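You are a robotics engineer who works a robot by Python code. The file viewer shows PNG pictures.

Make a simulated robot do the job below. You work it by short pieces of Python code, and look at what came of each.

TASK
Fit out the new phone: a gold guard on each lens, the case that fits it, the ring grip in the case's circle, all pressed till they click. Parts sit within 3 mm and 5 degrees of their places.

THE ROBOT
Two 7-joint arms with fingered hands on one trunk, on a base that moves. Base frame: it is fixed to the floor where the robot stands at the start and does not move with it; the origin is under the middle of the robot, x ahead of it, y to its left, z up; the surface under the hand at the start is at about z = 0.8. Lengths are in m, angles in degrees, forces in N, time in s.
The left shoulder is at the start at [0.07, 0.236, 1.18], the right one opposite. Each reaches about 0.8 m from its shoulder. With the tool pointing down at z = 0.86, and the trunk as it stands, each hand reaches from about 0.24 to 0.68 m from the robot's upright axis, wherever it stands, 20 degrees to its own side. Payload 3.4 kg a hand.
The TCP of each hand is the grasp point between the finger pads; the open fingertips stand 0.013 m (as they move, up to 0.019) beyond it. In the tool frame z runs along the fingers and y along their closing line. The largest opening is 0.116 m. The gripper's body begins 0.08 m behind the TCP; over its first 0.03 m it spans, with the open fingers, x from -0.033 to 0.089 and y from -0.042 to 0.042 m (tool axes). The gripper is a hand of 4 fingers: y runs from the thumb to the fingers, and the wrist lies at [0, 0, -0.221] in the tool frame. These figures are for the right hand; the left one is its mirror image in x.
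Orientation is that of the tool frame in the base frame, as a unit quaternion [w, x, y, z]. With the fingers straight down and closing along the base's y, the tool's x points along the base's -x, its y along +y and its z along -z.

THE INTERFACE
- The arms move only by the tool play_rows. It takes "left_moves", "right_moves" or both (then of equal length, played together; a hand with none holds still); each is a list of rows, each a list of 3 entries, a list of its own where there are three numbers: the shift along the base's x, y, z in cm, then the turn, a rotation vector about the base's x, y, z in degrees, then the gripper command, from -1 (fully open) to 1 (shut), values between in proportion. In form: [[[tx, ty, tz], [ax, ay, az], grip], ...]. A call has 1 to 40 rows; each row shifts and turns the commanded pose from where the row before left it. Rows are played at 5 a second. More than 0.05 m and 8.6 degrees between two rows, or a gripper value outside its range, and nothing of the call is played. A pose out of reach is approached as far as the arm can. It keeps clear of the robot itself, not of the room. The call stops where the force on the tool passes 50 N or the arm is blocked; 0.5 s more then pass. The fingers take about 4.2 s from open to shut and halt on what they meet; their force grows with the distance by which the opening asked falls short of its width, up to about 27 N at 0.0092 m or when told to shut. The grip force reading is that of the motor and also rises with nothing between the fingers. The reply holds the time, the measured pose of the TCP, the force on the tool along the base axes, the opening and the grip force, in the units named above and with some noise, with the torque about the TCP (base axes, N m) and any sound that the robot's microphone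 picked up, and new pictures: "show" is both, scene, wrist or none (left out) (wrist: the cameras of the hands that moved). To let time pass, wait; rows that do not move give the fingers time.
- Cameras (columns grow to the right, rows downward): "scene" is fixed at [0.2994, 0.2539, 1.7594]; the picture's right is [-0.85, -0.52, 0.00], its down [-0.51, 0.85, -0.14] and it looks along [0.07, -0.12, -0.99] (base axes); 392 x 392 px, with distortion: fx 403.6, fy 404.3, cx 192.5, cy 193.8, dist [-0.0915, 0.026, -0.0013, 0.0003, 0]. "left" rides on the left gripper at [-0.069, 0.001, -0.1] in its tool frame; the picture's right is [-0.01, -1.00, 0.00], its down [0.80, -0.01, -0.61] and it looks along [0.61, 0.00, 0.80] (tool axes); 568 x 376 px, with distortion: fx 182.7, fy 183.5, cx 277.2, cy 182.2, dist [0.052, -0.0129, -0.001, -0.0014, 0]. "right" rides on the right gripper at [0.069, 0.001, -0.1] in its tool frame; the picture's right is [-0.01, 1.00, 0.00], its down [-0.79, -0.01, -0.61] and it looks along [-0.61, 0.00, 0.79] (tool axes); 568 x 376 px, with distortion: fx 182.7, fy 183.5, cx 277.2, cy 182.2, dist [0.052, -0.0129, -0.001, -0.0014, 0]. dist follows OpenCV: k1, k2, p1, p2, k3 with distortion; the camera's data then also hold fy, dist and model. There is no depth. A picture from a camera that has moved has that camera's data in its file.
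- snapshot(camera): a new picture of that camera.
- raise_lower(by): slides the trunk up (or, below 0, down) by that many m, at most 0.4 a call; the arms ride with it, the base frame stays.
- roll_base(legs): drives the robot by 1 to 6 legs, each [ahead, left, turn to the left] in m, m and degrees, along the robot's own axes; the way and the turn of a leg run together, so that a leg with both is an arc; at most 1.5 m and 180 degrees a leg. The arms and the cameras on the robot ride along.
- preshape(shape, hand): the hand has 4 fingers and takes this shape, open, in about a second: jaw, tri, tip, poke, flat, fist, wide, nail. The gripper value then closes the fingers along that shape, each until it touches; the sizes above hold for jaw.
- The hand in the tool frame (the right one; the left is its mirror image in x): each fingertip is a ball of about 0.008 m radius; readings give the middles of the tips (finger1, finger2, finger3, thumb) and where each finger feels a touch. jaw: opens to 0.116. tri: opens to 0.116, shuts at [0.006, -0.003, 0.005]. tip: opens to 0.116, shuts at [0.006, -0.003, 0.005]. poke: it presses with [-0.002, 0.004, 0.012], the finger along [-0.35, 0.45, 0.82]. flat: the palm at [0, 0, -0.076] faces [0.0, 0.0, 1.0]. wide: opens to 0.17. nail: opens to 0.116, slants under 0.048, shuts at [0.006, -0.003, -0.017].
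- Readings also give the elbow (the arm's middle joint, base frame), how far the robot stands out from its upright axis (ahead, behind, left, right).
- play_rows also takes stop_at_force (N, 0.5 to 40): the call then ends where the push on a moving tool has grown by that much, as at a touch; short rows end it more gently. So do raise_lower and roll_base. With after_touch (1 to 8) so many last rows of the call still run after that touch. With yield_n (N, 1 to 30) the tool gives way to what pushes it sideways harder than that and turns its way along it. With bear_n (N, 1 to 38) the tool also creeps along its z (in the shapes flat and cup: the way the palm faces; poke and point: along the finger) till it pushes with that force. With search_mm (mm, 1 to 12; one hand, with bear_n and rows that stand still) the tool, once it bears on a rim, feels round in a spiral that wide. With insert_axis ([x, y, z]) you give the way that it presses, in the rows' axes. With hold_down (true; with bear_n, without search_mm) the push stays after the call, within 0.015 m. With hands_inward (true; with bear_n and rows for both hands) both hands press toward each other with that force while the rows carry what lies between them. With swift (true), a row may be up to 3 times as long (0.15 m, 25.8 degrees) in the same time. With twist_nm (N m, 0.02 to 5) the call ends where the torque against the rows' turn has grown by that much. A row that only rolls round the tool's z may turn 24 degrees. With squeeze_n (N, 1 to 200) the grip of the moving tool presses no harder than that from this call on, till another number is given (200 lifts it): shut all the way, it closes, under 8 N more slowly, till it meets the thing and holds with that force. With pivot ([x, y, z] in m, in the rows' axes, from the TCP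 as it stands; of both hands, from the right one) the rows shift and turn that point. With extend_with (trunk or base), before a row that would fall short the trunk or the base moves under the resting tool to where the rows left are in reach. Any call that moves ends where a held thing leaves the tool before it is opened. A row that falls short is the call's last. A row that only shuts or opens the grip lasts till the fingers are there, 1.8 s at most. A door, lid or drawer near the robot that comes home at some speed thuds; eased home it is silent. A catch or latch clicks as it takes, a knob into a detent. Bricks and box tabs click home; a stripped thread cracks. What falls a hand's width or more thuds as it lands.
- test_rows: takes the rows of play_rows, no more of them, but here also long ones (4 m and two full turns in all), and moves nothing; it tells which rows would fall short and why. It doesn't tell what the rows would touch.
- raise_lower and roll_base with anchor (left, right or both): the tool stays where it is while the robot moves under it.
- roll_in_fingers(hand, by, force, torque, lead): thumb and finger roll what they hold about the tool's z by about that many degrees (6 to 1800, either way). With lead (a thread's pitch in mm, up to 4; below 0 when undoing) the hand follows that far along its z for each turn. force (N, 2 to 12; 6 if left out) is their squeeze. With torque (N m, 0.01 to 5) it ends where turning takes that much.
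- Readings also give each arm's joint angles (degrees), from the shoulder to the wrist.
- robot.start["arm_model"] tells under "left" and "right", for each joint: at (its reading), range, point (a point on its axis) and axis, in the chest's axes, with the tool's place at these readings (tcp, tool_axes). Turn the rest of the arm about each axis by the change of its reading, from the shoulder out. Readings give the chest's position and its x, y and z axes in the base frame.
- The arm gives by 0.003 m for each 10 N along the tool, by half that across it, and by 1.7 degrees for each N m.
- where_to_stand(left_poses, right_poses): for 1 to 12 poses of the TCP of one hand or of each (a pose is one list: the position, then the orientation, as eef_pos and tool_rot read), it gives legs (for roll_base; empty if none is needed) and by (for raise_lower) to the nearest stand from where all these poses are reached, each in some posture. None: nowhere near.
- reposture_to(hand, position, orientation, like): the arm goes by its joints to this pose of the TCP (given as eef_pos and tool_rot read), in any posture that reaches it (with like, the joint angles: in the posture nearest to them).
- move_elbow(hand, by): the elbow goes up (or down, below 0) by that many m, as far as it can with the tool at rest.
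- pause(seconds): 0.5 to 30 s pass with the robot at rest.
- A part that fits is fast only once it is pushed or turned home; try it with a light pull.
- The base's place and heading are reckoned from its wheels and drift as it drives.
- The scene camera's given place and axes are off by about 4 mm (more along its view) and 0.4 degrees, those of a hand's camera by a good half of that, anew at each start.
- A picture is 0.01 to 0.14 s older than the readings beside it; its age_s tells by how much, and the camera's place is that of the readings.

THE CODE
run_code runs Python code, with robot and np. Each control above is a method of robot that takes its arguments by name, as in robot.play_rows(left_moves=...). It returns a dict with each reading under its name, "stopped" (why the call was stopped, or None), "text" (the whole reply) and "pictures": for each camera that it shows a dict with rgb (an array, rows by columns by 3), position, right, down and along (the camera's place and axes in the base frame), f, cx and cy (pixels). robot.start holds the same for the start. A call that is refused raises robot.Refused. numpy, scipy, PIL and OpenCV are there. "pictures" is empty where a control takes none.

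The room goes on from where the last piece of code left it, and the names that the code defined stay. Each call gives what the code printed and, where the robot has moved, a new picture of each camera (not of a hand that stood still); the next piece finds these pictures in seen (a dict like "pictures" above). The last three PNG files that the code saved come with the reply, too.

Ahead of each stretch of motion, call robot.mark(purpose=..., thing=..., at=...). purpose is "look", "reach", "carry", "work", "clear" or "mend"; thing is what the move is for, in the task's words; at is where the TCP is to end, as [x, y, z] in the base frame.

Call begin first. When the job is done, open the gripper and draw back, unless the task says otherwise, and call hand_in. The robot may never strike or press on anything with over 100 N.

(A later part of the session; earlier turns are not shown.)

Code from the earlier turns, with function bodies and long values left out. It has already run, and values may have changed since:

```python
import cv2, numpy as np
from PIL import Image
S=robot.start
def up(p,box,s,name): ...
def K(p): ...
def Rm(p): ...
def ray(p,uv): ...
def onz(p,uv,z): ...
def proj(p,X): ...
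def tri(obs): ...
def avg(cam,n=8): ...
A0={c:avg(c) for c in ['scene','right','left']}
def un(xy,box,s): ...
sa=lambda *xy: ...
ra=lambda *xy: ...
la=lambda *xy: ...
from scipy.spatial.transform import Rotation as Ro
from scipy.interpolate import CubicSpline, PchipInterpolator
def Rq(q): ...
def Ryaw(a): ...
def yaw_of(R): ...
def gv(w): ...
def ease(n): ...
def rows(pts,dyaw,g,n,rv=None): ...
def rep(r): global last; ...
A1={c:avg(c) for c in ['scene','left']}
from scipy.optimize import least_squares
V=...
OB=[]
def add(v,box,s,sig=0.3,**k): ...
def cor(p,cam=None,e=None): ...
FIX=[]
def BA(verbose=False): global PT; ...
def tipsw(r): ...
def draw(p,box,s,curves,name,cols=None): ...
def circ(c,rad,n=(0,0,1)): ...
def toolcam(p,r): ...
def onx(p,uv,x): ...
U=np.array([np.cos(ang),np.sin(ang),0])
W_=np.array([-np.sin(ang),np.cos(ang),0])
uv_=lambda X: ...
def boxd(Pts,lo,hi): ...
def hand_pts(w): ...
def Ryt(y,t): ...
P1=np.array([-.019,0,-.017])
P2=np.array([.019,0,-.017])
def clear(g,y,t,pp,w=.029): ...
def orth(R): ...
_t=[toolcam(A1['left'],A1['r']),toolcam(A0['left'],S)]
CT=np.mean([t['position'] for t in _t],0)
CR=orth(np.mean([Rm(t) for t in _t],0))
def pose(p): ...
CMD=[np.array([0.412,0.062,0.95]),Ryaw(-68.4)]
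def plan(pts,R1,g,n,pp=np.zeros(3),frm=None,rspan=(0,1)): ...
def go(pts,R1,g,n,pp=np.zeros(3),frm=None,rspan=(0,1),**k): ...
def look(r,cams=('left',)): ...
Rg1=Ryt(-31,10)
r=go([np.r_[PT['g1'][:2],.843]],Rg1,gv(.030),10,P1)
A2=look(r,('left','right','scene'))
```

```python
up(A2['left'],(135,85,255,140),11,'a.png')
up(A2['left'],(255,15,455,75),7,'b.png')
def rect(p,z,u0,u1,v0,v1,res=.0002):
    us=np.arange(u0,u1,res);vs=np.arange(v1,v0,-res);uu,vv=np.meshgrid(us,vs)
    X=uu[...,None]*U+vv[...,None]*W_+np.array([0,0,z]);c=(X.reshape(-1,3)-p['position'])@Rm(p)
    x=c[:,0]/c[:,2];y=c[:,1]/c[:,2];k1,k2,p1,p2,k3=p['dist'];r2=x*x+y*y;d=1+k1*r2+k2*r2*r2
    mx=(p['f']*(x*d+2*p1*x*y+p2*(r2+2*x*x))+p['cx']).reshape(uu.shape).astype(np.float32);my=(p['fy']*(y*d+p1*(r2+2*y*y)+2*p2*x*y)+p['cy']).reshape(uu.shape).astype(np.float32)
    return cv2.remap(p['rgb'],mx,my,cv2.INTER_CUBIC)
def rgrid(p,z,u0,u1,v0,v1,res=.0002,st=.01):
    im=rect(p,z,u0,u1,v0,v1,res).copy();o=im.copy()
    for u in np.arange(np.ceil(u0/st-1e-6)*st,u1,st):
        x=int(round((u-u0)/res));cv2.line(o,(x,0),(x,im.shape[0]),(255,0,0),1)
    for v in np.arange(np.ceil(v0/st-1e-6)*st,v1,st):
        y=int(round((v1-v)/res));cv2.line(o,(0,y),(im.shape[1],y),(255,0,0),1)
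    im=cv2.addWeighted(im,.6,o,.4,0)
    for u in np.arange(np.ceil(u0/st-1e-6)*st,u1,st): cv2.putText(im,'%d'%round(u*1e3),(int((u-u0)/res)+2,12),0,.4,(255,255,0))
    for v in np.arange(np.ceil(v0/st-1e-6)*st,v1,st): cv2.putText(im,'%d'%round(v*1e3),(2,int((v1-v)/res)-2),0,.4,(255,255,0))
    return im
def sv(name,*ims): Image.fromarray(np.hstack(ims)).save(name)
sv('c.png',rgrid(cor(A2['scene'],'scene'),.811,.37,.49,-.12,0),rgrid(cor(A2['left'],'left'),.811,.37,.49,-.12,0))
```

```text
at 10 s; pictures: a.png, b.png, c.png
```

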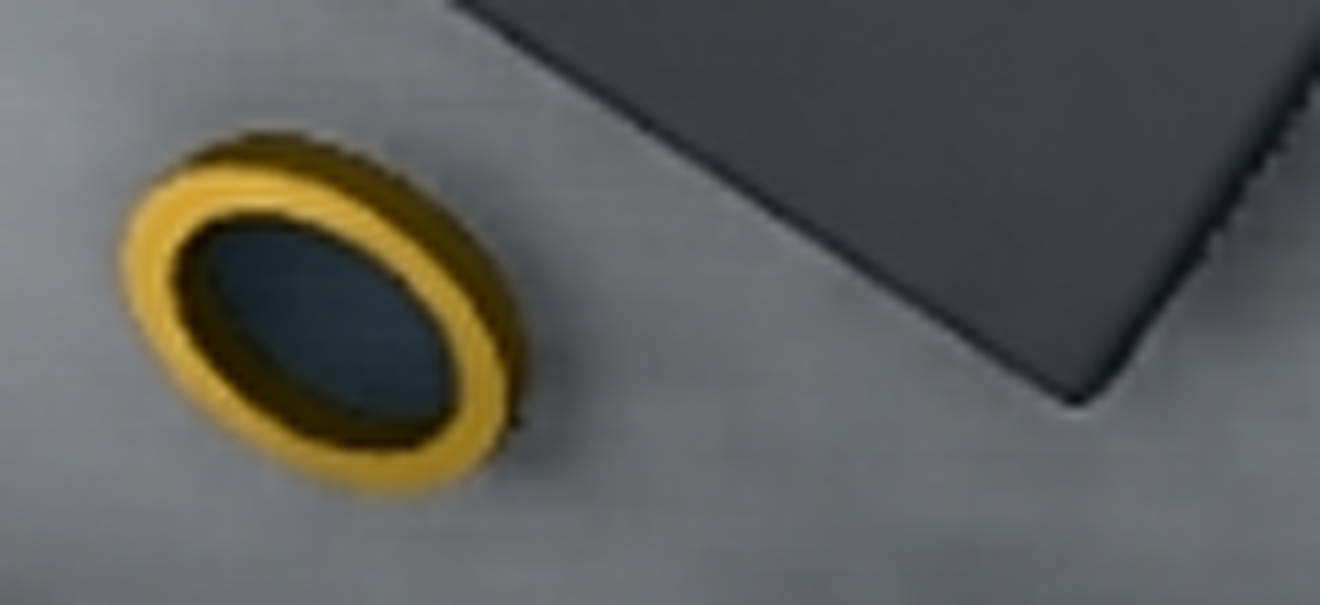

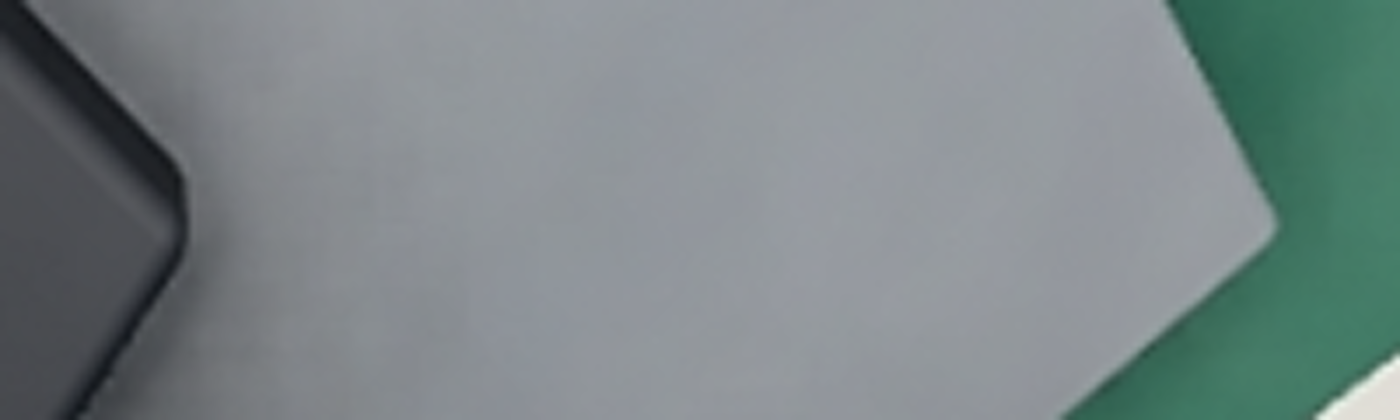

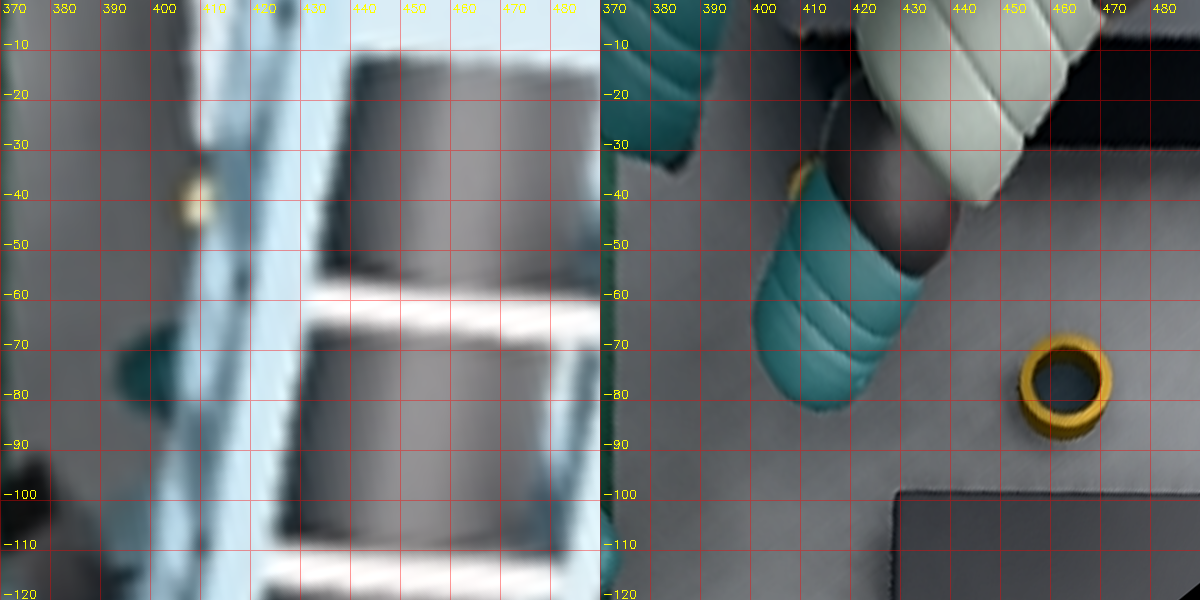

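```python
from scipy.ndimage import map_coordinates, gaussian_filter1d
def xyz(u,v,z): return u*U+v*W_+np.array([0,0,z])
def samp(p,X,w):
    uv=proj(p,X.reshape(-1,3));im=p.get('f32',p['rgb']).astype(float)@np.array(w,float)
    return map_coordinates(im,[uv[:,1],uv[:,0]],order=3,mode='nearest').reshape(X.shape[:-1])
def fitcirc(p,c,r0,r1,w=(1,0,0),sign=1,mode='edge',angs=None,it=3,rfix=None):
    c=np.array(c,float);th=np.radians(np.arange(0,360,6) if angs is None else np.array(angs));rs=np.linspace(r0,r1,81)
    D=np.cos(th)[:,None]*U+np.sin(th)[:,None]*W_
    for _ in range(it):
        I=samp(p,c+D[:,None]*rs[None,:,None],w);G=sign*(np.gradient(I,axis=1) if mode=='edge' else I);E=c+D*rs[G.argmax(1)][:,None]
        s=least_squares(lambda x:np.linalg.norm(E[:,:2]-x[:2],axis=1)-(x[2] if rfix is None else rfix),[c[0],c[1],(r0+r1)/2],loss='cauchy',f_scale=.0002,x_scale=.001);c[:2]=s.x[:2]
    return c,s.x[2],np.median(np.abs(s.fun))
V['l2']=('left',A2['left'])
def setob(v,n,uv,s):
    OB[:]=[o for o in OB if o[:2]!=(v,n)];OB.append((v,n,np.array(uv),s))
for v in['l1','l2']:
    p=cor(V[v][1],'left');c,rad,e=fitcirc(p,PT['g2'],.0045,.008);print(v,uv_(c),rad,e);setob(v,'g2',proj(p,c),.15)
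add('l2',(135,85),11,.7,bC=(1072,412));add('l2',(255,15),7,.7,bB=(183,240),m1=(1282,227))
BA()
def phoned(Pw,z0,z1,rc=.008):
    u=Pw@U;v=Pw@W_;du=np.maximum(np.abs(u-.481)-(.073-rc),0);dv=np.maximum(np.abs(v+.001)-(.0358-rc),0)
    return np.hypot(np.maximum(np.hypot(du,dv)-rc,0),np.maximum(np.maximum(z0-Pw[:,2],Pw[:,2]-z1),0))
def clear2(c,y,t,pp,w,dz=0):
    HP,HR=hand_pts(w);HR=HR.copy();HR[15::16]=.014
    zm=PT['m1'][2];bC=uv_(PT['bC']);bA=uv_(PT['bA'])
    R=Ryt(y,t);T=np.r_[c[:2],zm+.0095+dz]-R@pp;Pw=T+HP@R.T
    return np.round(1e3*np.array([(boxd(Pw,[bC[0],bA[1],.7],[bA[0],bC[1],bC[2]])-HR).min(),(phoned(Pw,zm+.019,zm+.029)-HR).min(),(np.linalg.norm(Pw-PT['g2'],axis=1)-HR-.01).min()]),1)
G1=xyz(.417,-.0405,.811)
for y in(-88,-93,-98):
    for t in(0,-4): print(y,t,'open',np.min([clear2(G1,y,t,P2,.035,dz) for dz in np.arange(0,.04,.003)],0),'shut',clear2(G1,y,t,P2,.015),clear2(G1,y,t,P2,.015,.004))
```

```text
l1 [ 0.4633 -0.0764  0.8104] 0.006788865632790594 7.236050581174583e-05
l2 [ 0.4633 -0.0755  0.8104] 0.0069813928250641805 3.201459780411515e-05
scene [ 0.0004 -0.0011  0.0022  0.005   0.0005  0.0029] [0.0026 0.003  0.0038 0.0033 0.0028 0.0032]
left [-0.0013 -0.0008 -0.0011 -0.0008  0.0019 -0.0004] [0.001  0.0015 0.0016 0.0022 0.0025 0.0021]
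right [ 0.0014 -0.0006 -0.0029  0.0013 -0.0027  0.0025] [0.0014 0.0015 0.0019 0.0029 0.0029 0.0025]
bA [0.5263 0.0496 0.8212] [0.0011 0.001  0.0021]
bB [0.4539 0.0215 0.8212] [0.0009 0.0009 0.0021]
bC [0.4392 0.061  0.8213] [0.0009 0.0009 0.0021]
bD [0.5113 0.0887 0.8212] [0.0011 0.001  0.0021]
g1 [0.415  0.0474 0.8119] [0.0009 0.0008 0.0021]
g2 [0.4586 0.0989 0.8113] [0.0009 0.0009 0.002 ]
lens1 [0.4983 0.183  0.838 ] [0.0011 0.0011 0.0021]
lens2 [0.4904 0.2047 0.838 ] [0.0011 0.0011 0.0021]
m1 [ 0.4134 -0.0409  0.8071] [0.0009 0.0009 0.0021]
m2 [0.664  0.0558 0.8071] [0.0019 0.0017 0.0021]
m3 [0.5284 0.4093 0.8071] [0.0019 0.0018 0.0021]
m4 [0.2777 0.3139 0.8071] [0.0012 0.0012 0.0021]
ocirc [0.5509 0.1952 0.8191] [0.0013 0.0012 0.0023]
pcirc [0.3916 0.2882 0.8243] [0.001  0.0011 0.0022]
wA [0.6036 0.1353 0.819 ] [0.0015 0.0013 0.0023]
wB [0.5577 0.1154 0.819 ] [0.0013 0.0012 0.0023]
wC [0.5479 0.1408 0.819 ] [0.0013 0.0012 0.0023]
wD [0.5933 0.1611 0.819 ] [0.0015 0.0013 0.0023]
cost 19.543200040514634 63
  big ('l1', 'm1') [-0.0902 -1.3711]
-88 0 open [7.1 4.3 9.6] shut [10.   3.7 13.9] [11.9  1.  16.7]
-88 -4 open [ 9.   4.3 10.2] shut [12.   3.5 14.5] [13.8  1.  17.2]
-93 0 open [5.2 6.2 7.2] shut [ 8.6  3.  12.2] [10.9  0.2 15.1]
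-93 -4 open [7.2 6.2 7.7] shut [10.8  3.  12.7] [12.9  0.2 15.5]
-98 0 open [3.7 5.2 5.4] shut [ 7.7  2.3 10.8] [10.2 -0.5 13.9]
-98 -4 open [5.8 5.2 5.8] shut [ 9.9  2.3 11.2] [12.6 -0.5 14.2]
at 10 s; pictures: none, as the robot has not moved
```

```python
Rg1=Ryt(-91,-4)
robot.mark(purpose='reach',thing='first gold guard',at=list(np.r_[G1[:2],.817]-Rg1@P2))
r=go([xyz(.393,-.066,.855),np.r_[G1[:2],.855]],Rg1,gv(.035),11,P2)
A3=look(r,('left',))
up(A3['left'],(180,110,380,260),6,'a.png')
sv('c.png',rgrid(cor(A3['left'],'left'),.8115,.39,.49,-.09,-.01,.0001,.005))
```

```text
stopped None | t 12.6 pos [0.4019, 0.097, 0.8393] yaw -90.88 z-axis [ 0.0037 -0.0693 -0.9976] F [0.1, -0.6, -0.4] T [0.02, -0.02, -0.01] w 0.0335 gf 0.1
 tips [[-0.0191, 0.0245, -0.0172], [0.0192, 0.0256, -0.0173], [0.0189, -0.0252, -0.017], [-0.0187, -0.0247, -0.0163]]
   left_joint angles: [84.2, 38.7, -105.4, 112.2, -101.0, 70.4, -105.4]
   left joints allow a turn about the tool's z of: [60.0, -280.0]
 aim [0.4023 0.0957 0.8394]
at 13 s; pictures: scene, left, a.png, c.png
```

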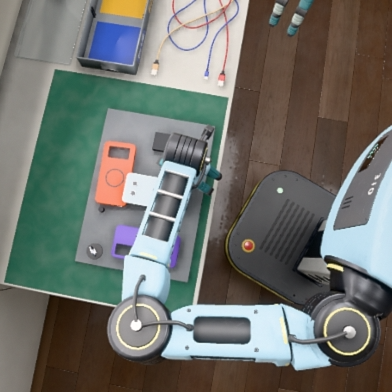

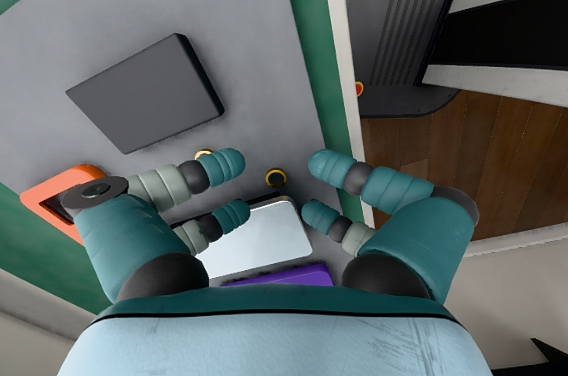

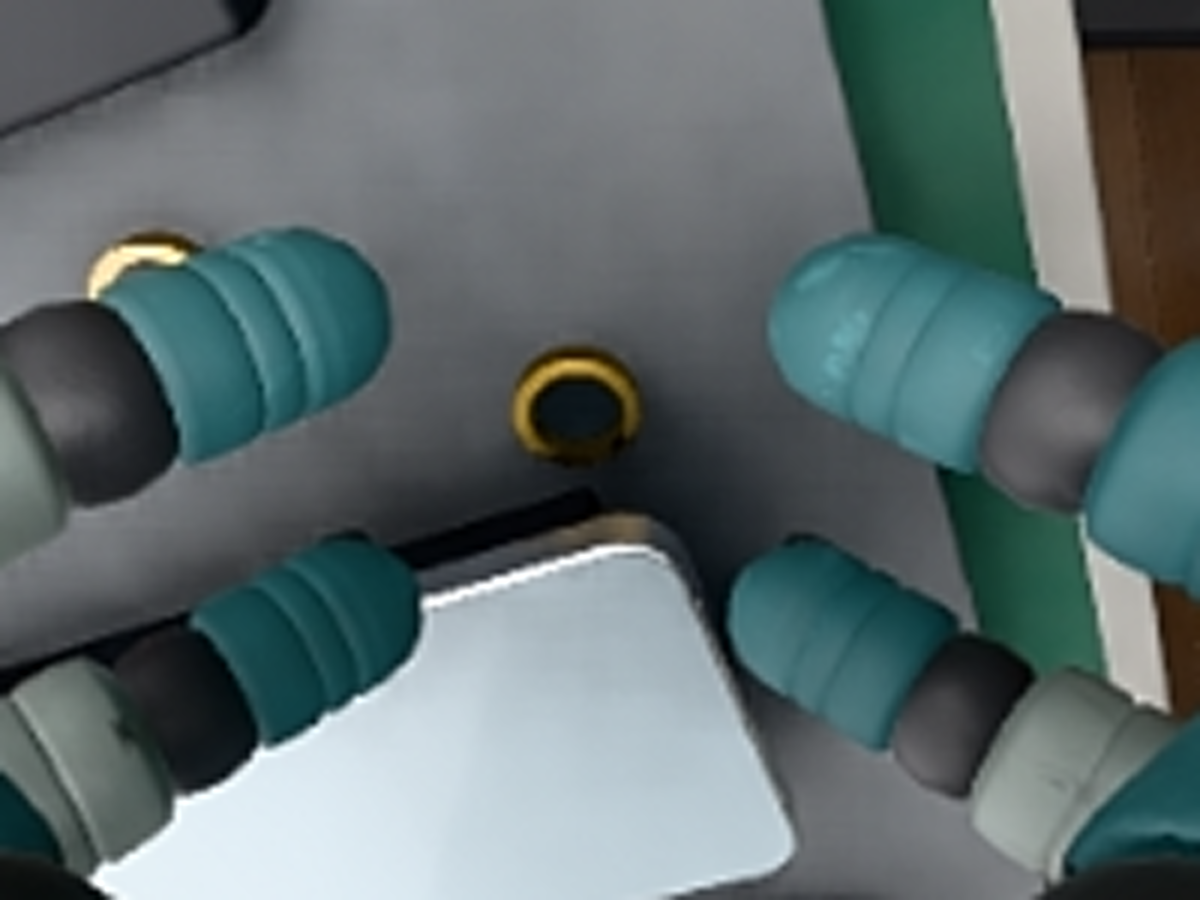

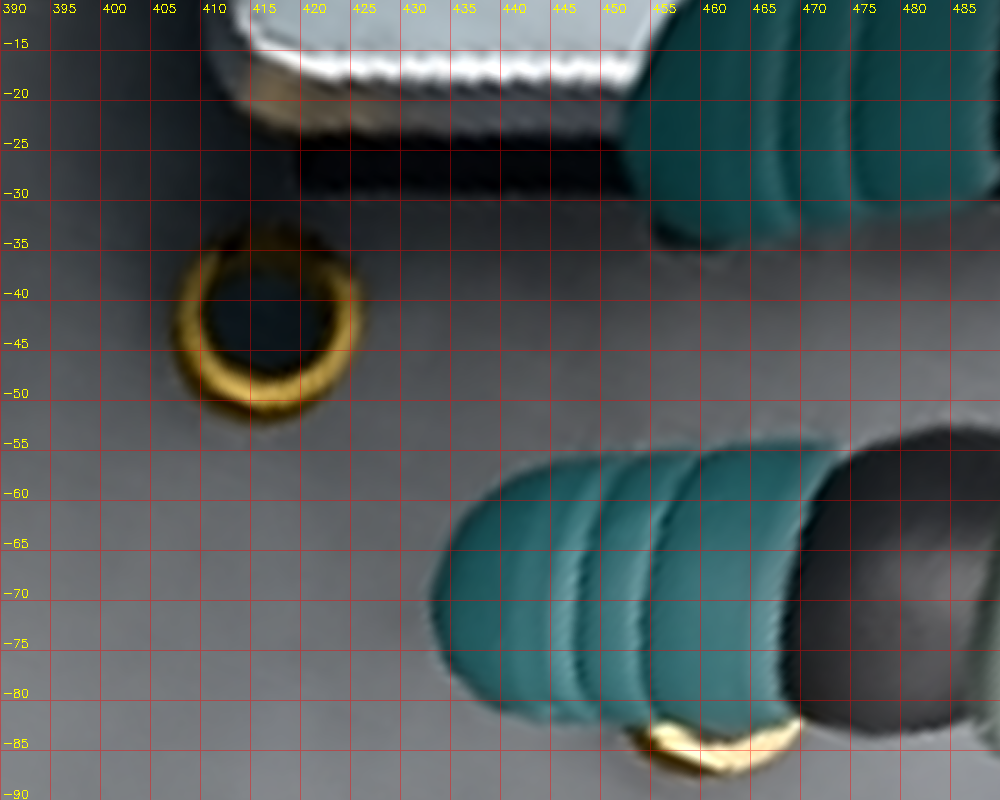

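```python
p=cor(A3['left'],'left');G1,rad,e=fitcirc(p,xyz(.4167,-.0412,.8113),.0045,.008,angs=range(150,390,6));print(uv_(G1),rad,e)
T,R=pose(A3['left']);print(uv_(T+R@P2))
r=go([np.r_[G1[:2],.822]],Rg1,gv(.035),6,P2,frm=(T,Rg1),stop_at_force=3)
A4=look(r,('left',))
p=cor(A4['left'],'left')
draw(p,(215,130,345,240),9,[circ(t,.008,t-p['position']) for t in tipsw(r)],'a.png')
c,rad,e=fitcirc(p,G1,.0045,.008,angs=range(150,390,6));print(uv_(c),rad,e)
T,R=pose(A4['left']);print(uv_(T+R@P2))
```

```text
[ 0.4169 -0.0413  0.8113] 0.006888720352496355 6.760470811486728e-05
[ 0.4163 -0.0413  0.8556]
stopped None | t 14.7 pos [0.4024, 0.0953, 0.8077] yaw -90.89 z-axis [ 0.0023 -0.0651 -0.9979] F [0.3, -0.4, 0.7] T [0.02, -0.04, 0.0] w 0.0335 gf 0.2
 tips [[-0.0191, 0.0245, -0.0172], [0.0192, 0.0256, -0.0173], [0.0189, -0.0252, -0.017], [-0.0187, -0.0247, -0.0163]]
   left_joint angles: [80.8, 37.2, -107.2, 108.9, -104.3, 67.4, -105.8]
   left joints allow a turn about the tool's z of: [60.0, -320.0]
 aim [0.4025 0.0949 0.8064]
[ 0.4176 -0.0399  0.8113] 0.006876624931147222 7.485039563082541e-05
[ 0.4175 -0.0406  0.8235]
at 15 s; pictures: scene, left, a.png
```

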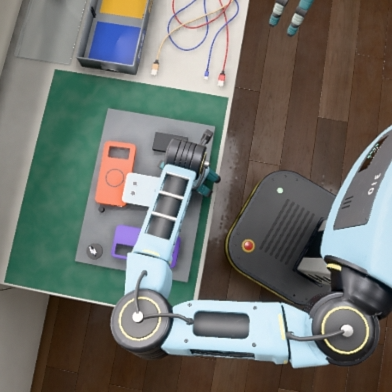

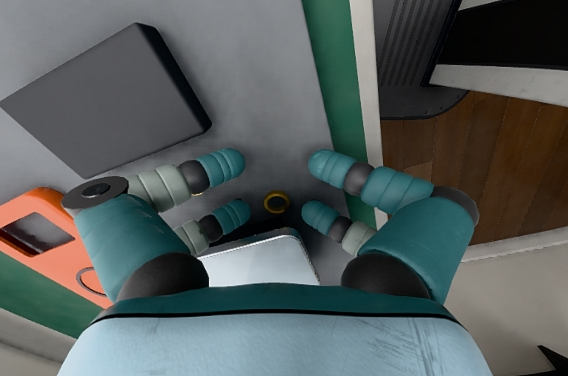

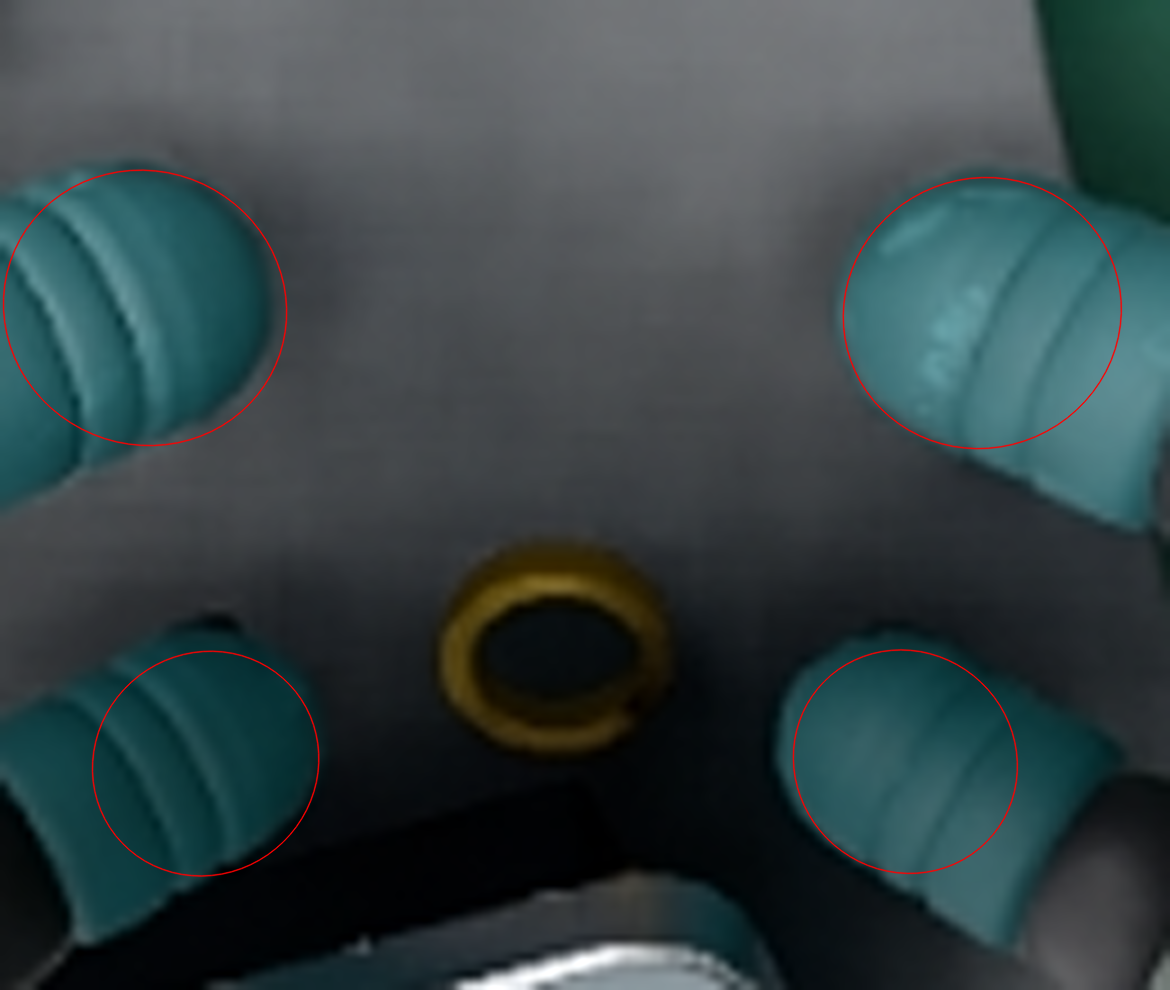

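```python
V['l3']=('left',A3['left']);V['l4']=('left',A4['left'])
for v in['l3','l4']:
    p=cor(V[v][1],'left');c,rad,e=fitcirc(p,G1,.0045,.008,angs=range(150,390,6));setob(v,'g1b',proj(p,c),.15)
def nomtips(A,w):
    T,R=pose(A['left']);h=w/2+.008;return T+np.array([[-.019,h,-.017],[.019,h,-.017],[.019,-h,-.017],[-.019,-h,-.017]])@R.T
p=cor(A2['left'],'left');draw(p,(215,135,345,240),10,[circ(t,.008,t-p['position']) for t in nomtips(A2,.0304)],'a.png')
up(A3['left'],(55,20,245,165),7,'b.png')
up(A4['left'],(0,10,230,190),6,'c.png')
```

```text
at 15 s; pictures: a.png, b.png, c.png
```

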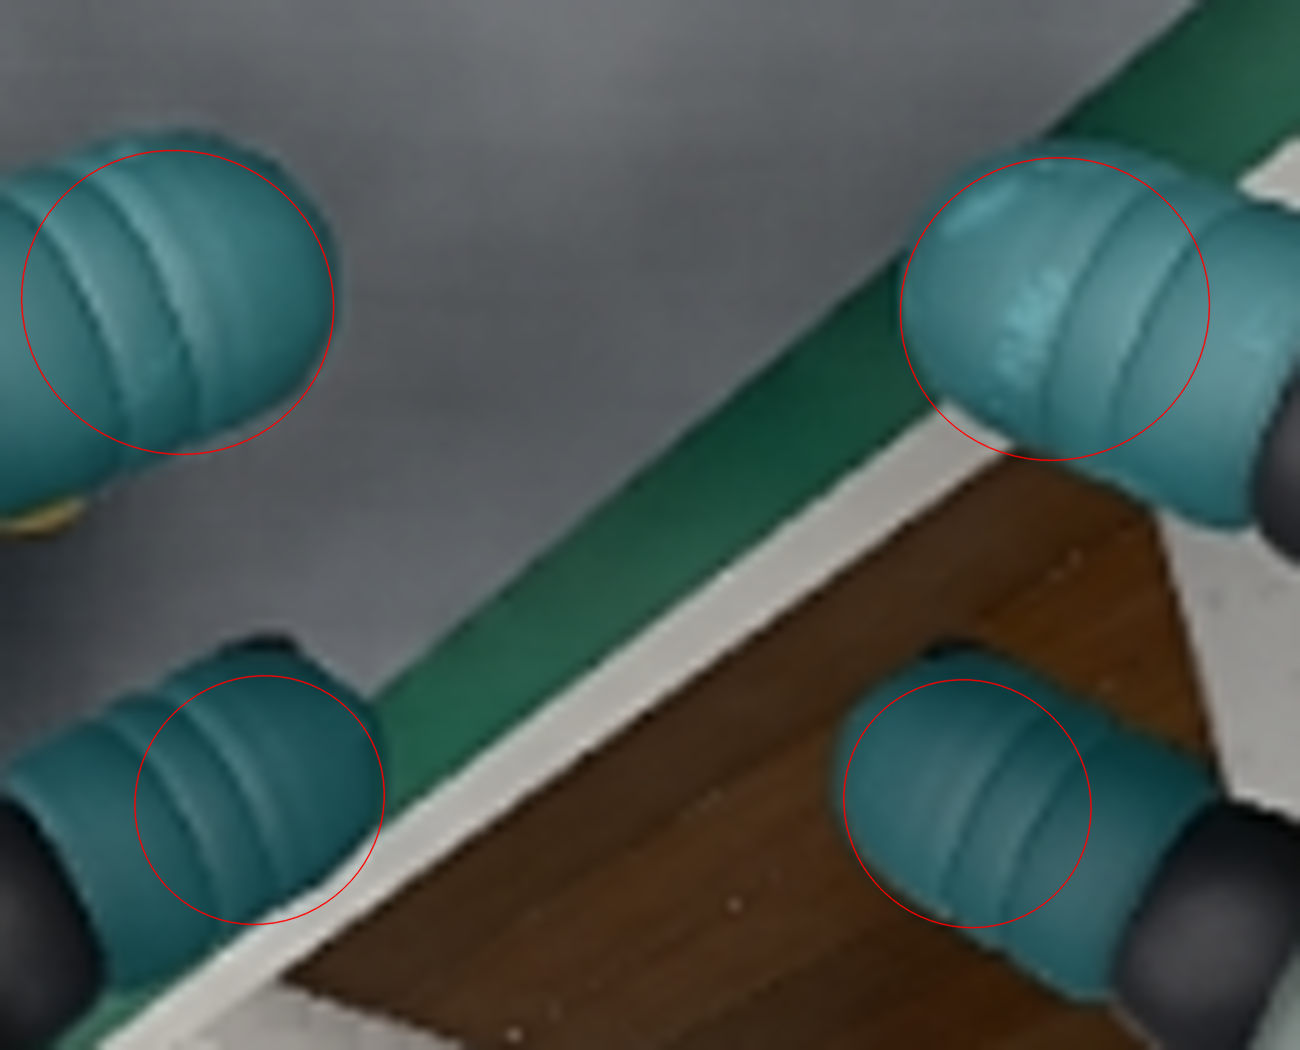

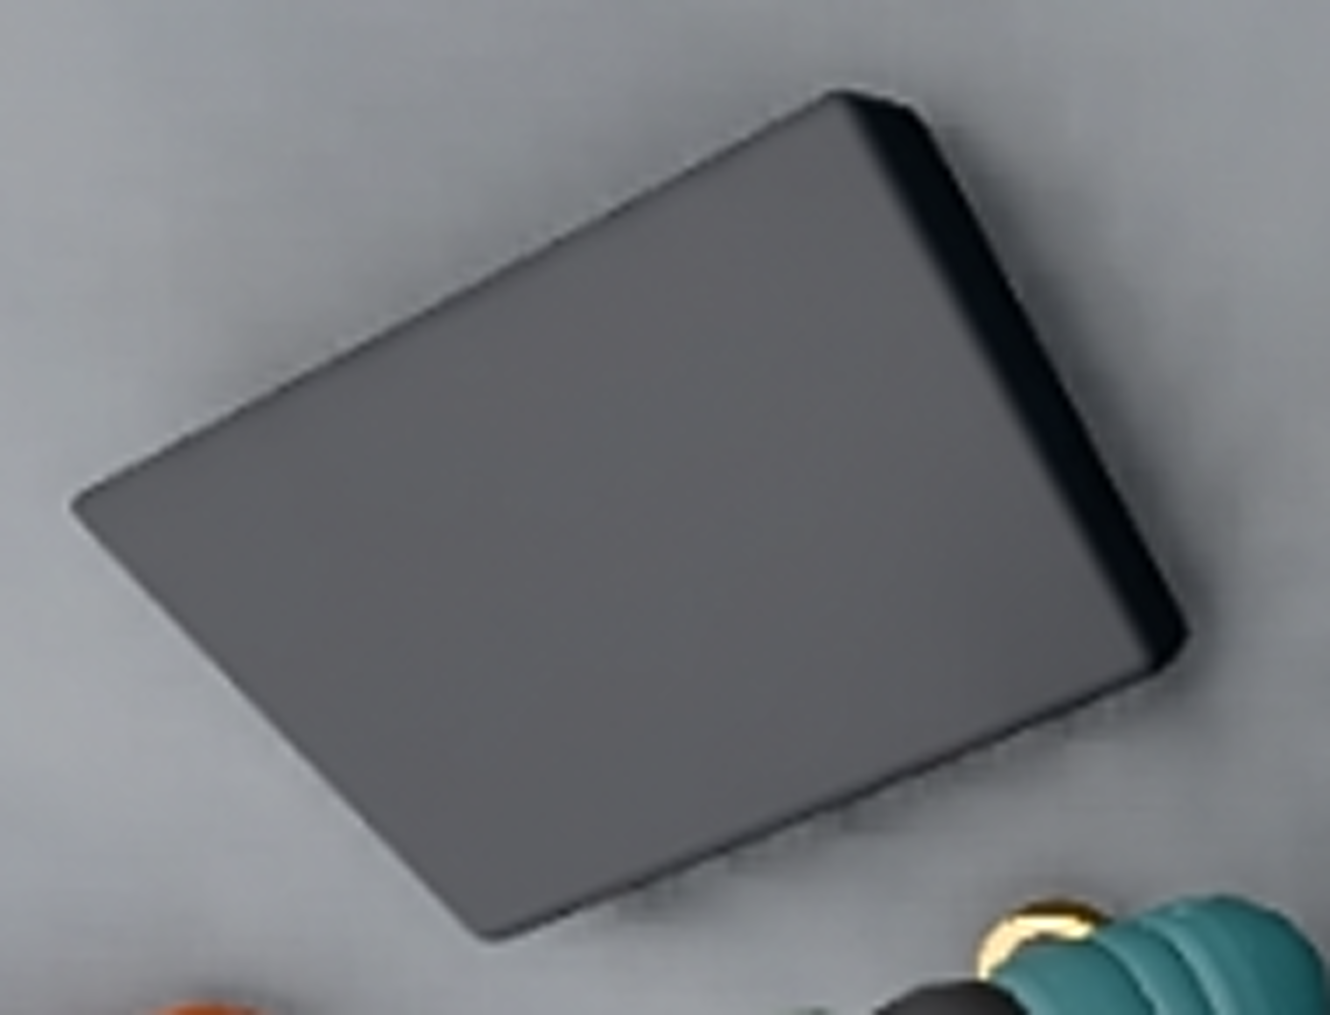

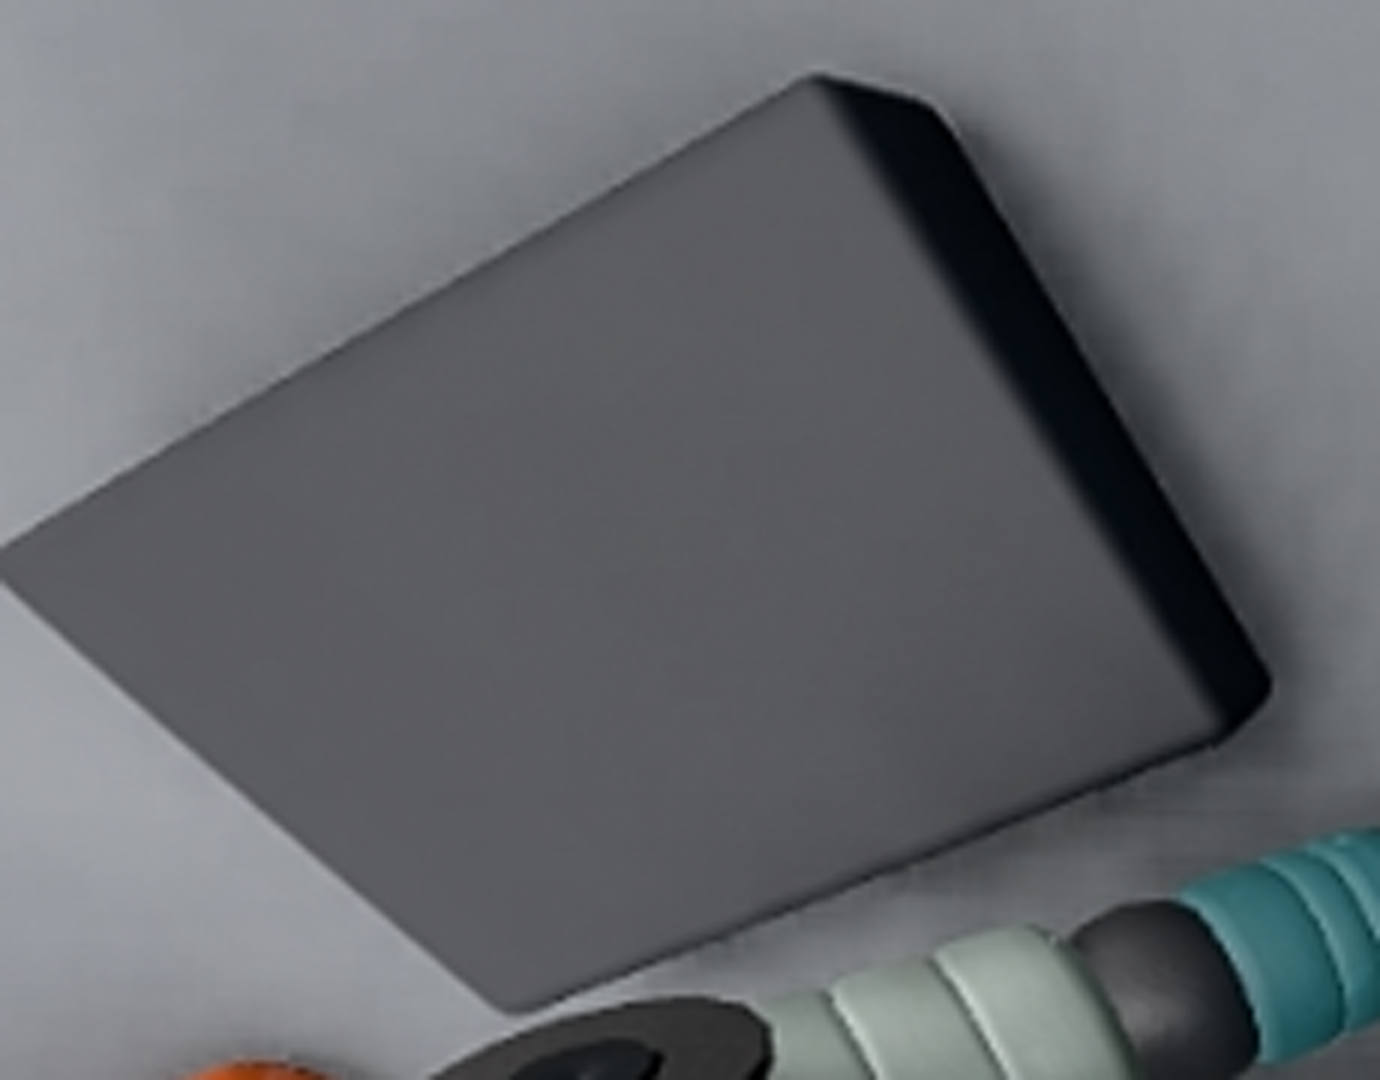

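```python
p=cor(A2['left'],'left');tp=nomtips(A2,.0304)
FIX[:]=[('l2',t,proj(p,t)+np.array(d),.7) for t,d in zip(tp,[(0.2,-1.7),(-.3,-2.2),(-.5,-2.0),(0.2,-1.7)])]
add('l3',(55,20),7,.7,bA=(66,506),bB=(840,86),bC=(1157,674),bD=(490,948))
add('l4',(0,10),6,.7,bA=(-17,562),bB=(815,70),bC=(1228,742),bD=(510,1020))
BA()
p=cor(A4['left'],'left');c,rad,e=fitcirc(p,PT['g1b'],.0045,.008,angs=range(150,390,6));print(uv_(c),rad,e)
T,R=pose(A4['left']);print(uv_(T+R@P2))
```

```text
scene [ 0.0005 -0.001   0.0019  0.0049  0.0009  0.0021] [0.0026 0.003  0.0035 0.0032 0.0028 0.0031]
left [-0.0014 -0.     -0.0014 -0.0018  0.0034 -0.0007] [0.0005 0.0005 0.0007 0.0022 0.0023 0.002 ]
right [ 0.0016 -0.0004 -0.0038  0.0012 -0.0021  0.0021] [0.0012 0.0012 0.0015 0.0027 0.0027 0.0024]
bA [0.5257 0.0496 0.8226] [0.0007 0.0005 0.0007]
bB [0.4534 0.0215 0.8226] [0.0004 0.0004 0.0007]
bC [0.4384 0.0616 0.8226] [0.0004 0.0004 0.0007]
bD [0.5105 0.0893 0.8226] [0.0006 0.0006 0.0007]
g1 [0.4145 0.0477 0.8131] [0.0005 0.0005 0.001 ]
g1b [0.4029 0.1143 0.8147] [0.0004 0.0018 0.0025]
g2 [0.458  0.0991 0.8124] [0.0004 0.0005 0.0007]
lens1 [0.4976 0.1832 0.8392] [0.0008 0.0008 0.001 ]
lens2 [0.4896 0.2049 0.8392] [0.0007 0.0008 0.001 ]
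m1 [ 0.4131 -0.0407  0.8084] [0.0006 0.0005 0.0009]
m2 [0.6631 0.0563 0.8084] [0.0015 0.0014 0.0009]
m3 [0.5275 0.4092 0.8084] [0.0017 0.0016 0.0009]
m4 [0.277  0.3137 0.8084] [0.001  0.001  0.0009]
ocirc [0.5501 0.1954 0.8202] [0.0009 0.0009 0.0013]
pcirc [0.3908 0.2882 0.8256] [0.0007 0.0008 0.0013]
wA [0.6027 0.1356 0.8201] [0.0012 0.001  0.0013]
wB [0.5569 0.1157 0.8201] [0.0009 0.0009 0.0013]
wC [0.5472 0.1411 0.8202] [0.0009 0.001  0.0013]
wD [0.5924 0.1614 0.8202] [0.0011 0.0011 0.0013]
cost 26.254308921313395 73
  big ('l1', 'm1') [-0.0438 -1.5326]
  big ('r1', 'bC') [ 1.2175 -0.1767]
[ 0.4169 -0.0414  0.8147] 0.006691354554835132 8.67909499193166e-05
[ 0.4175 -0.0406  0.8235]
at 15 s; pictures: none, as the robot has not moved
```

```python
c,rad,e=fitcirc(p,np.r_[PT['g1b'][:2],.8127],.0045,.008,angs=range(150,390,6));print(uv_(c),rad)
N2=P2+[0,0,.0075]
r=go([np.r_[c[:2],.8125],np.r_[c[:2],.8065]],Rg1,gv(.035),8,N2,frm=(T,Rg1),stop_at_force=2)
A5=look(r,('left',))
p=cor(A5['left'],'left')
def bright(p,g=.6):
    q=dict(p);q['rgb']=(255*(p['rgb']/255.)**g).astype(np.uint8);return q
T,R=pose(A5['left']);print(uv_(T+R@P2),uv_(T+R@N2))
c,rad,e=fitcirc(p,c,.0045,.008,angs=range(150,390,6));print(uv_(c),rad,e)
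draw(bright(p),(215,130,345,240),9,[circ(t,.008,t-p['position']) for t in tipsw(r)],'a.png')
```

```text
[ 0.4176 -0.0398  0.8127] 0.00684212235424746
stopped stopped in row 7 (left hand): the force on the tool changed by as much as was asked; the commanded pose now lies on the row's line, as far along as the tool got | t 16.7 pos [0.4021, 0.0973, 0.8014] yaw -90.89 z-axis [ 0.0023 -0.0651 -0.9979] F [-0.1, 0.0, 2.0] T [0.07, -0.01, 0.04] w 0.0335 gf 0.0
 tips [[-0.0191, 0.0245, -0.0172], [0.0192, 0.0256, -0.0173], [0.0185, -0.0241, -0.0176], [-0.0187, -0.0247, -0.0163]]
   left_touch: [-, [0.0227, 0.0241, -0.008], [0.0234, -0.0229, -0.008], -]
   left_joint angles: [80.9, 36.9, -108.5, 108.5, -104.6, 66.2, -105.7]
   left joints allow a turn about the tool's z of: [60.0, -320.0]
   stopped in row 7 (left hand): the force on the tool changed by as much as was asked; the commanded pose now lies on the row's line, as far along as the tool got
 aim [0.4026 0.0971 0.7983]
[ 0.4184 -0.04    0.817 ] [ 0.4182 -0.0405  0.8096]
[ 0.4181 -0.0414  0.8127] 0.006799018752345952 7.117540774736726e-05
at 17 s; pictures: scene, left, a.png
```

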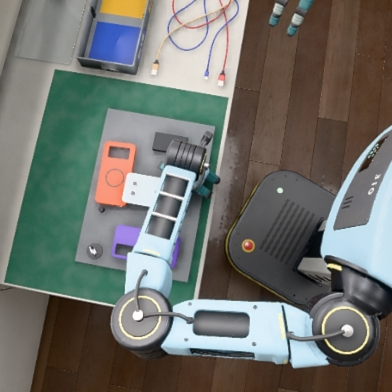

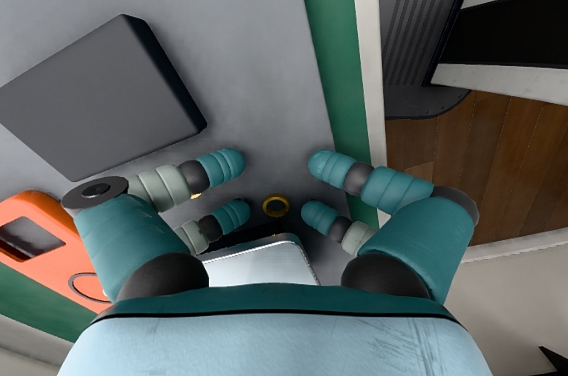

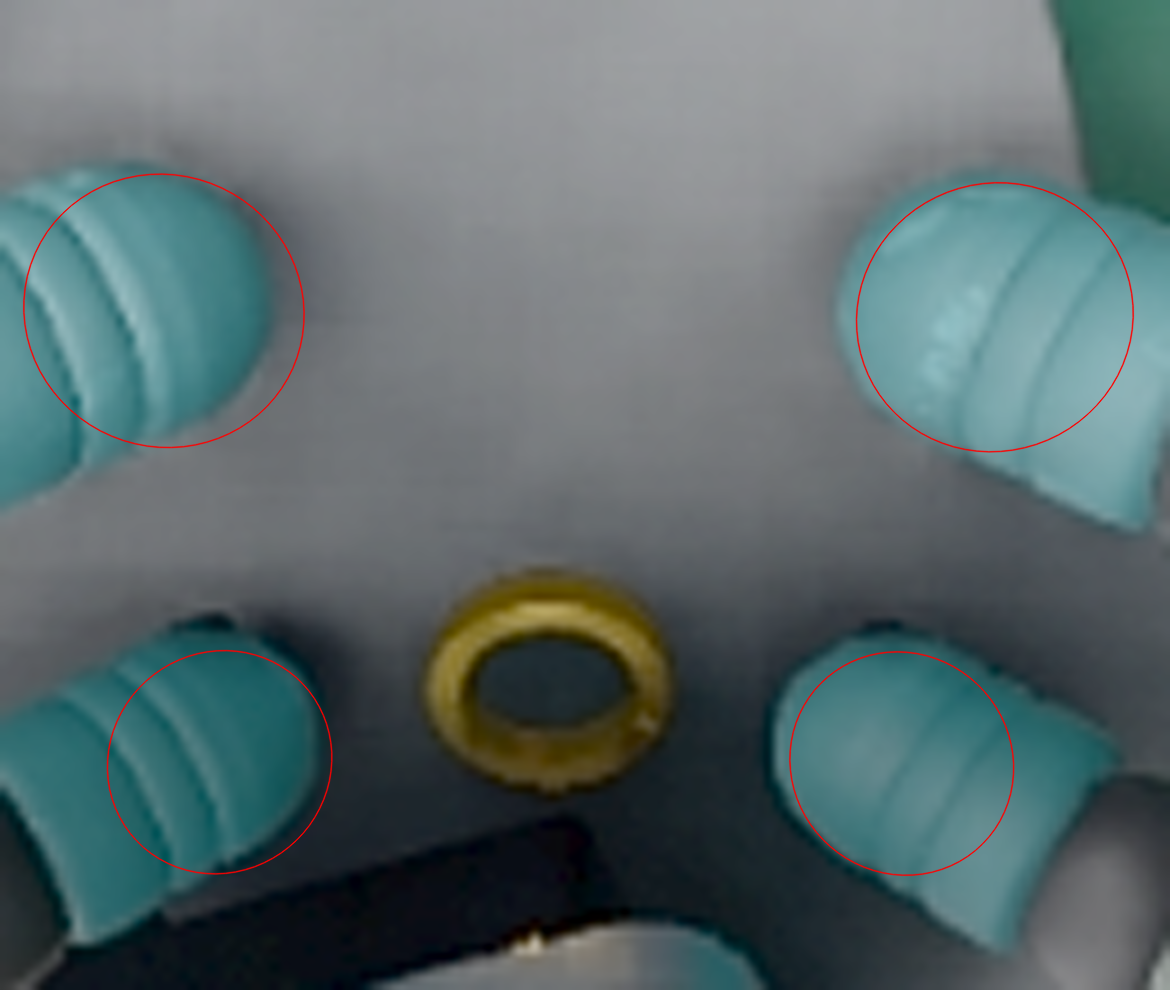

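```python
Z=lambda g,n=1:[[[0,0,0],[0,0,0],g]]*n
r=robot.play_rows(left_moves=Z(1,2),squeeze_n=5,bear_n=2.5);rep(r)
A6=look(r,('left',))
up(bright(A6['left']),(215,130,345,240),9,'a.png')
```

```text
stopped None | t 18.8 pos [0.4019, 0.0971, 0.8017] yaw -90.89 z-axis [ 0.0023 -0.0651 -0.9979] F [0.4, 0.5, 3.8] T [0.05, 0.0, 0.0] w 0.0031 gf 2.7
 tips [[-0.0185, 0.0069, -0.0181], [0.0193, 0.0115, -0.0195], [0.0199, -0.0123, -0.018], [-0.0194, -0.0071, -0.0175]]
   left_mean force: [0.17, 0.06, 2.28]
   left_touch: [-, [0.0182, 0.0084, -0.0109], [0.0197, -0.0086, -0.0107], -]
   left_joint angles: [80.9, 36.9, -108.5, 108.5, -104.5, 66.2, -105.7]
   left joints allow a turn about the tool's z of: [60.0, -320.0]
at 19 s; pictures: scene, left, a.png
```

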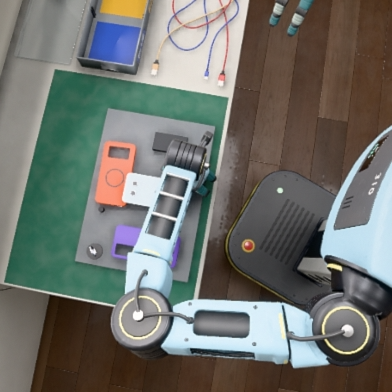

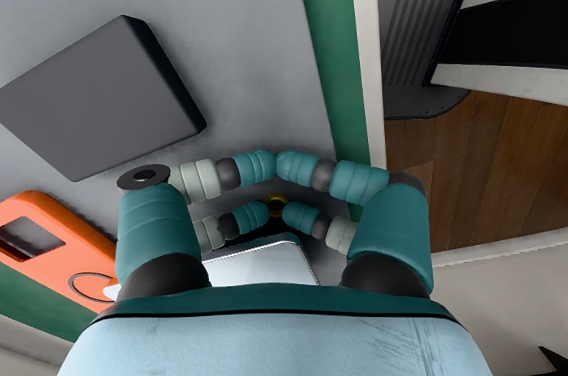

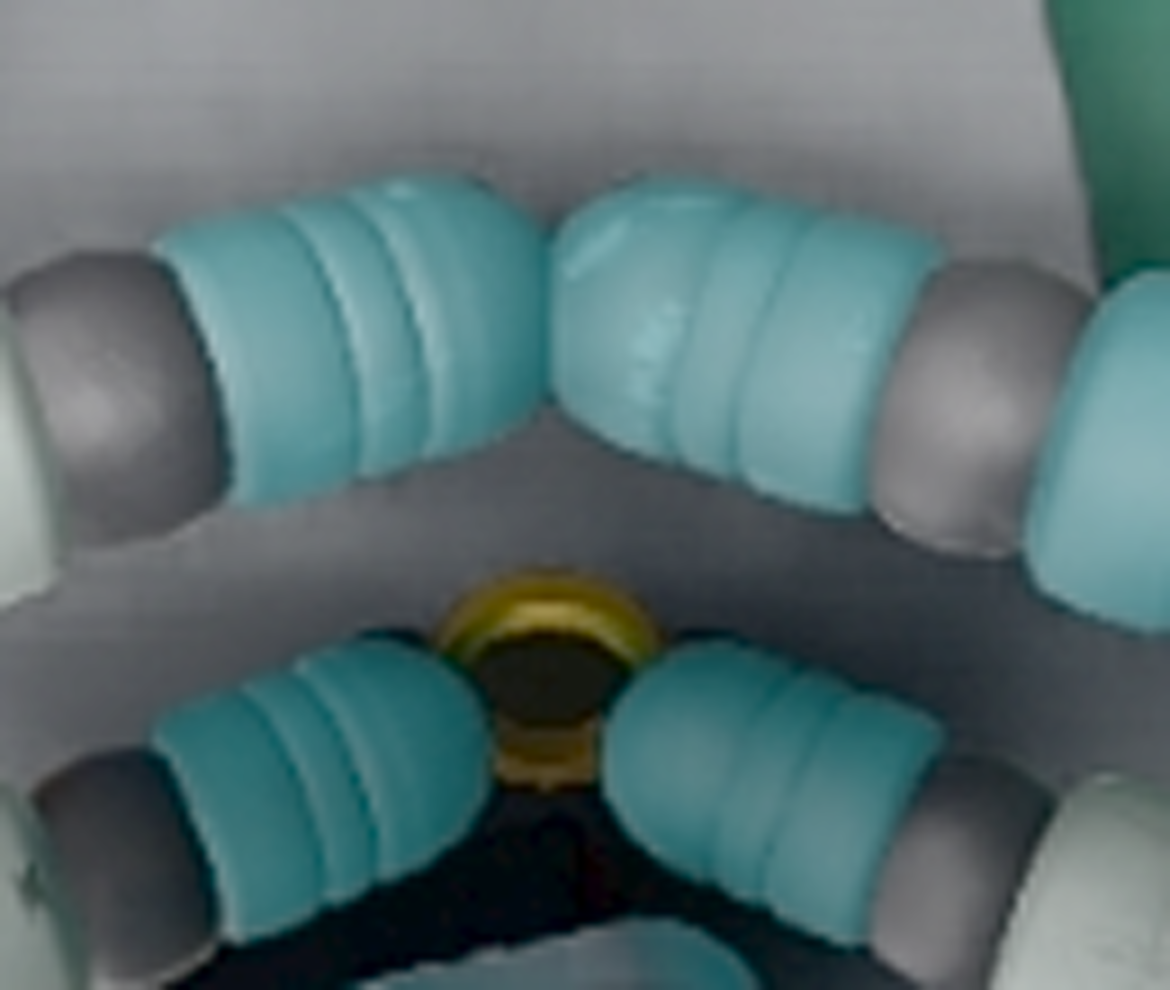

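```python
robot.mark(purpose='carry',thing='first gold guard',at=list(PT['lens2']+[0,0,.007]-Ryt(-68.4,-4)@P2))
def st(du,dv,dz,g,rv=(0,0,0)): return [[float(x) for x in xyz(du,dv,dz)/10],[float(x) for x in rv],g]
r=robot.play_rows(left_moves=[st(0,0,1.5,1),st(-.5,-1.5,1.2,1),st(-1,-4,1.5,1),st(-1,-5,2,1),st(-.5,-4,3,1)]);rep(r)
A7=look(r,('left',))
up(bright(A7['left']),(215,130,345,240),9,'a.png')
```

```text
stopped None | t 20.5 pos [0.4037, 0.0832, 0.8118] yaw -90.89 z-axis [ 0.0023 -0.0651 -0.9979] F [-0.5, 0.5, 1.0] T [0.01, -0.02, 0.01] w 0.0019 gf 2.5
 tips [[-0.0185, 0.0069, -0.0181], [0.0189, 0.0131, -0.0175], [0.0199, -0.0123, -0.018], [-0.0202, -0.0063, -0.0179]]
   left_touch: [-, [0.02, 0.0089, -0.0101], [0.0186, -0.0087, -0.0105], -]
   left_joint angles: [81.4, 34.4, -107.2, 107.4, -103.3, 67.5, -104.8]
   left joints allow a turn about the tool's z of: [60.0, -320.0]
at 20 s; pictures: scene, left, a.png
```

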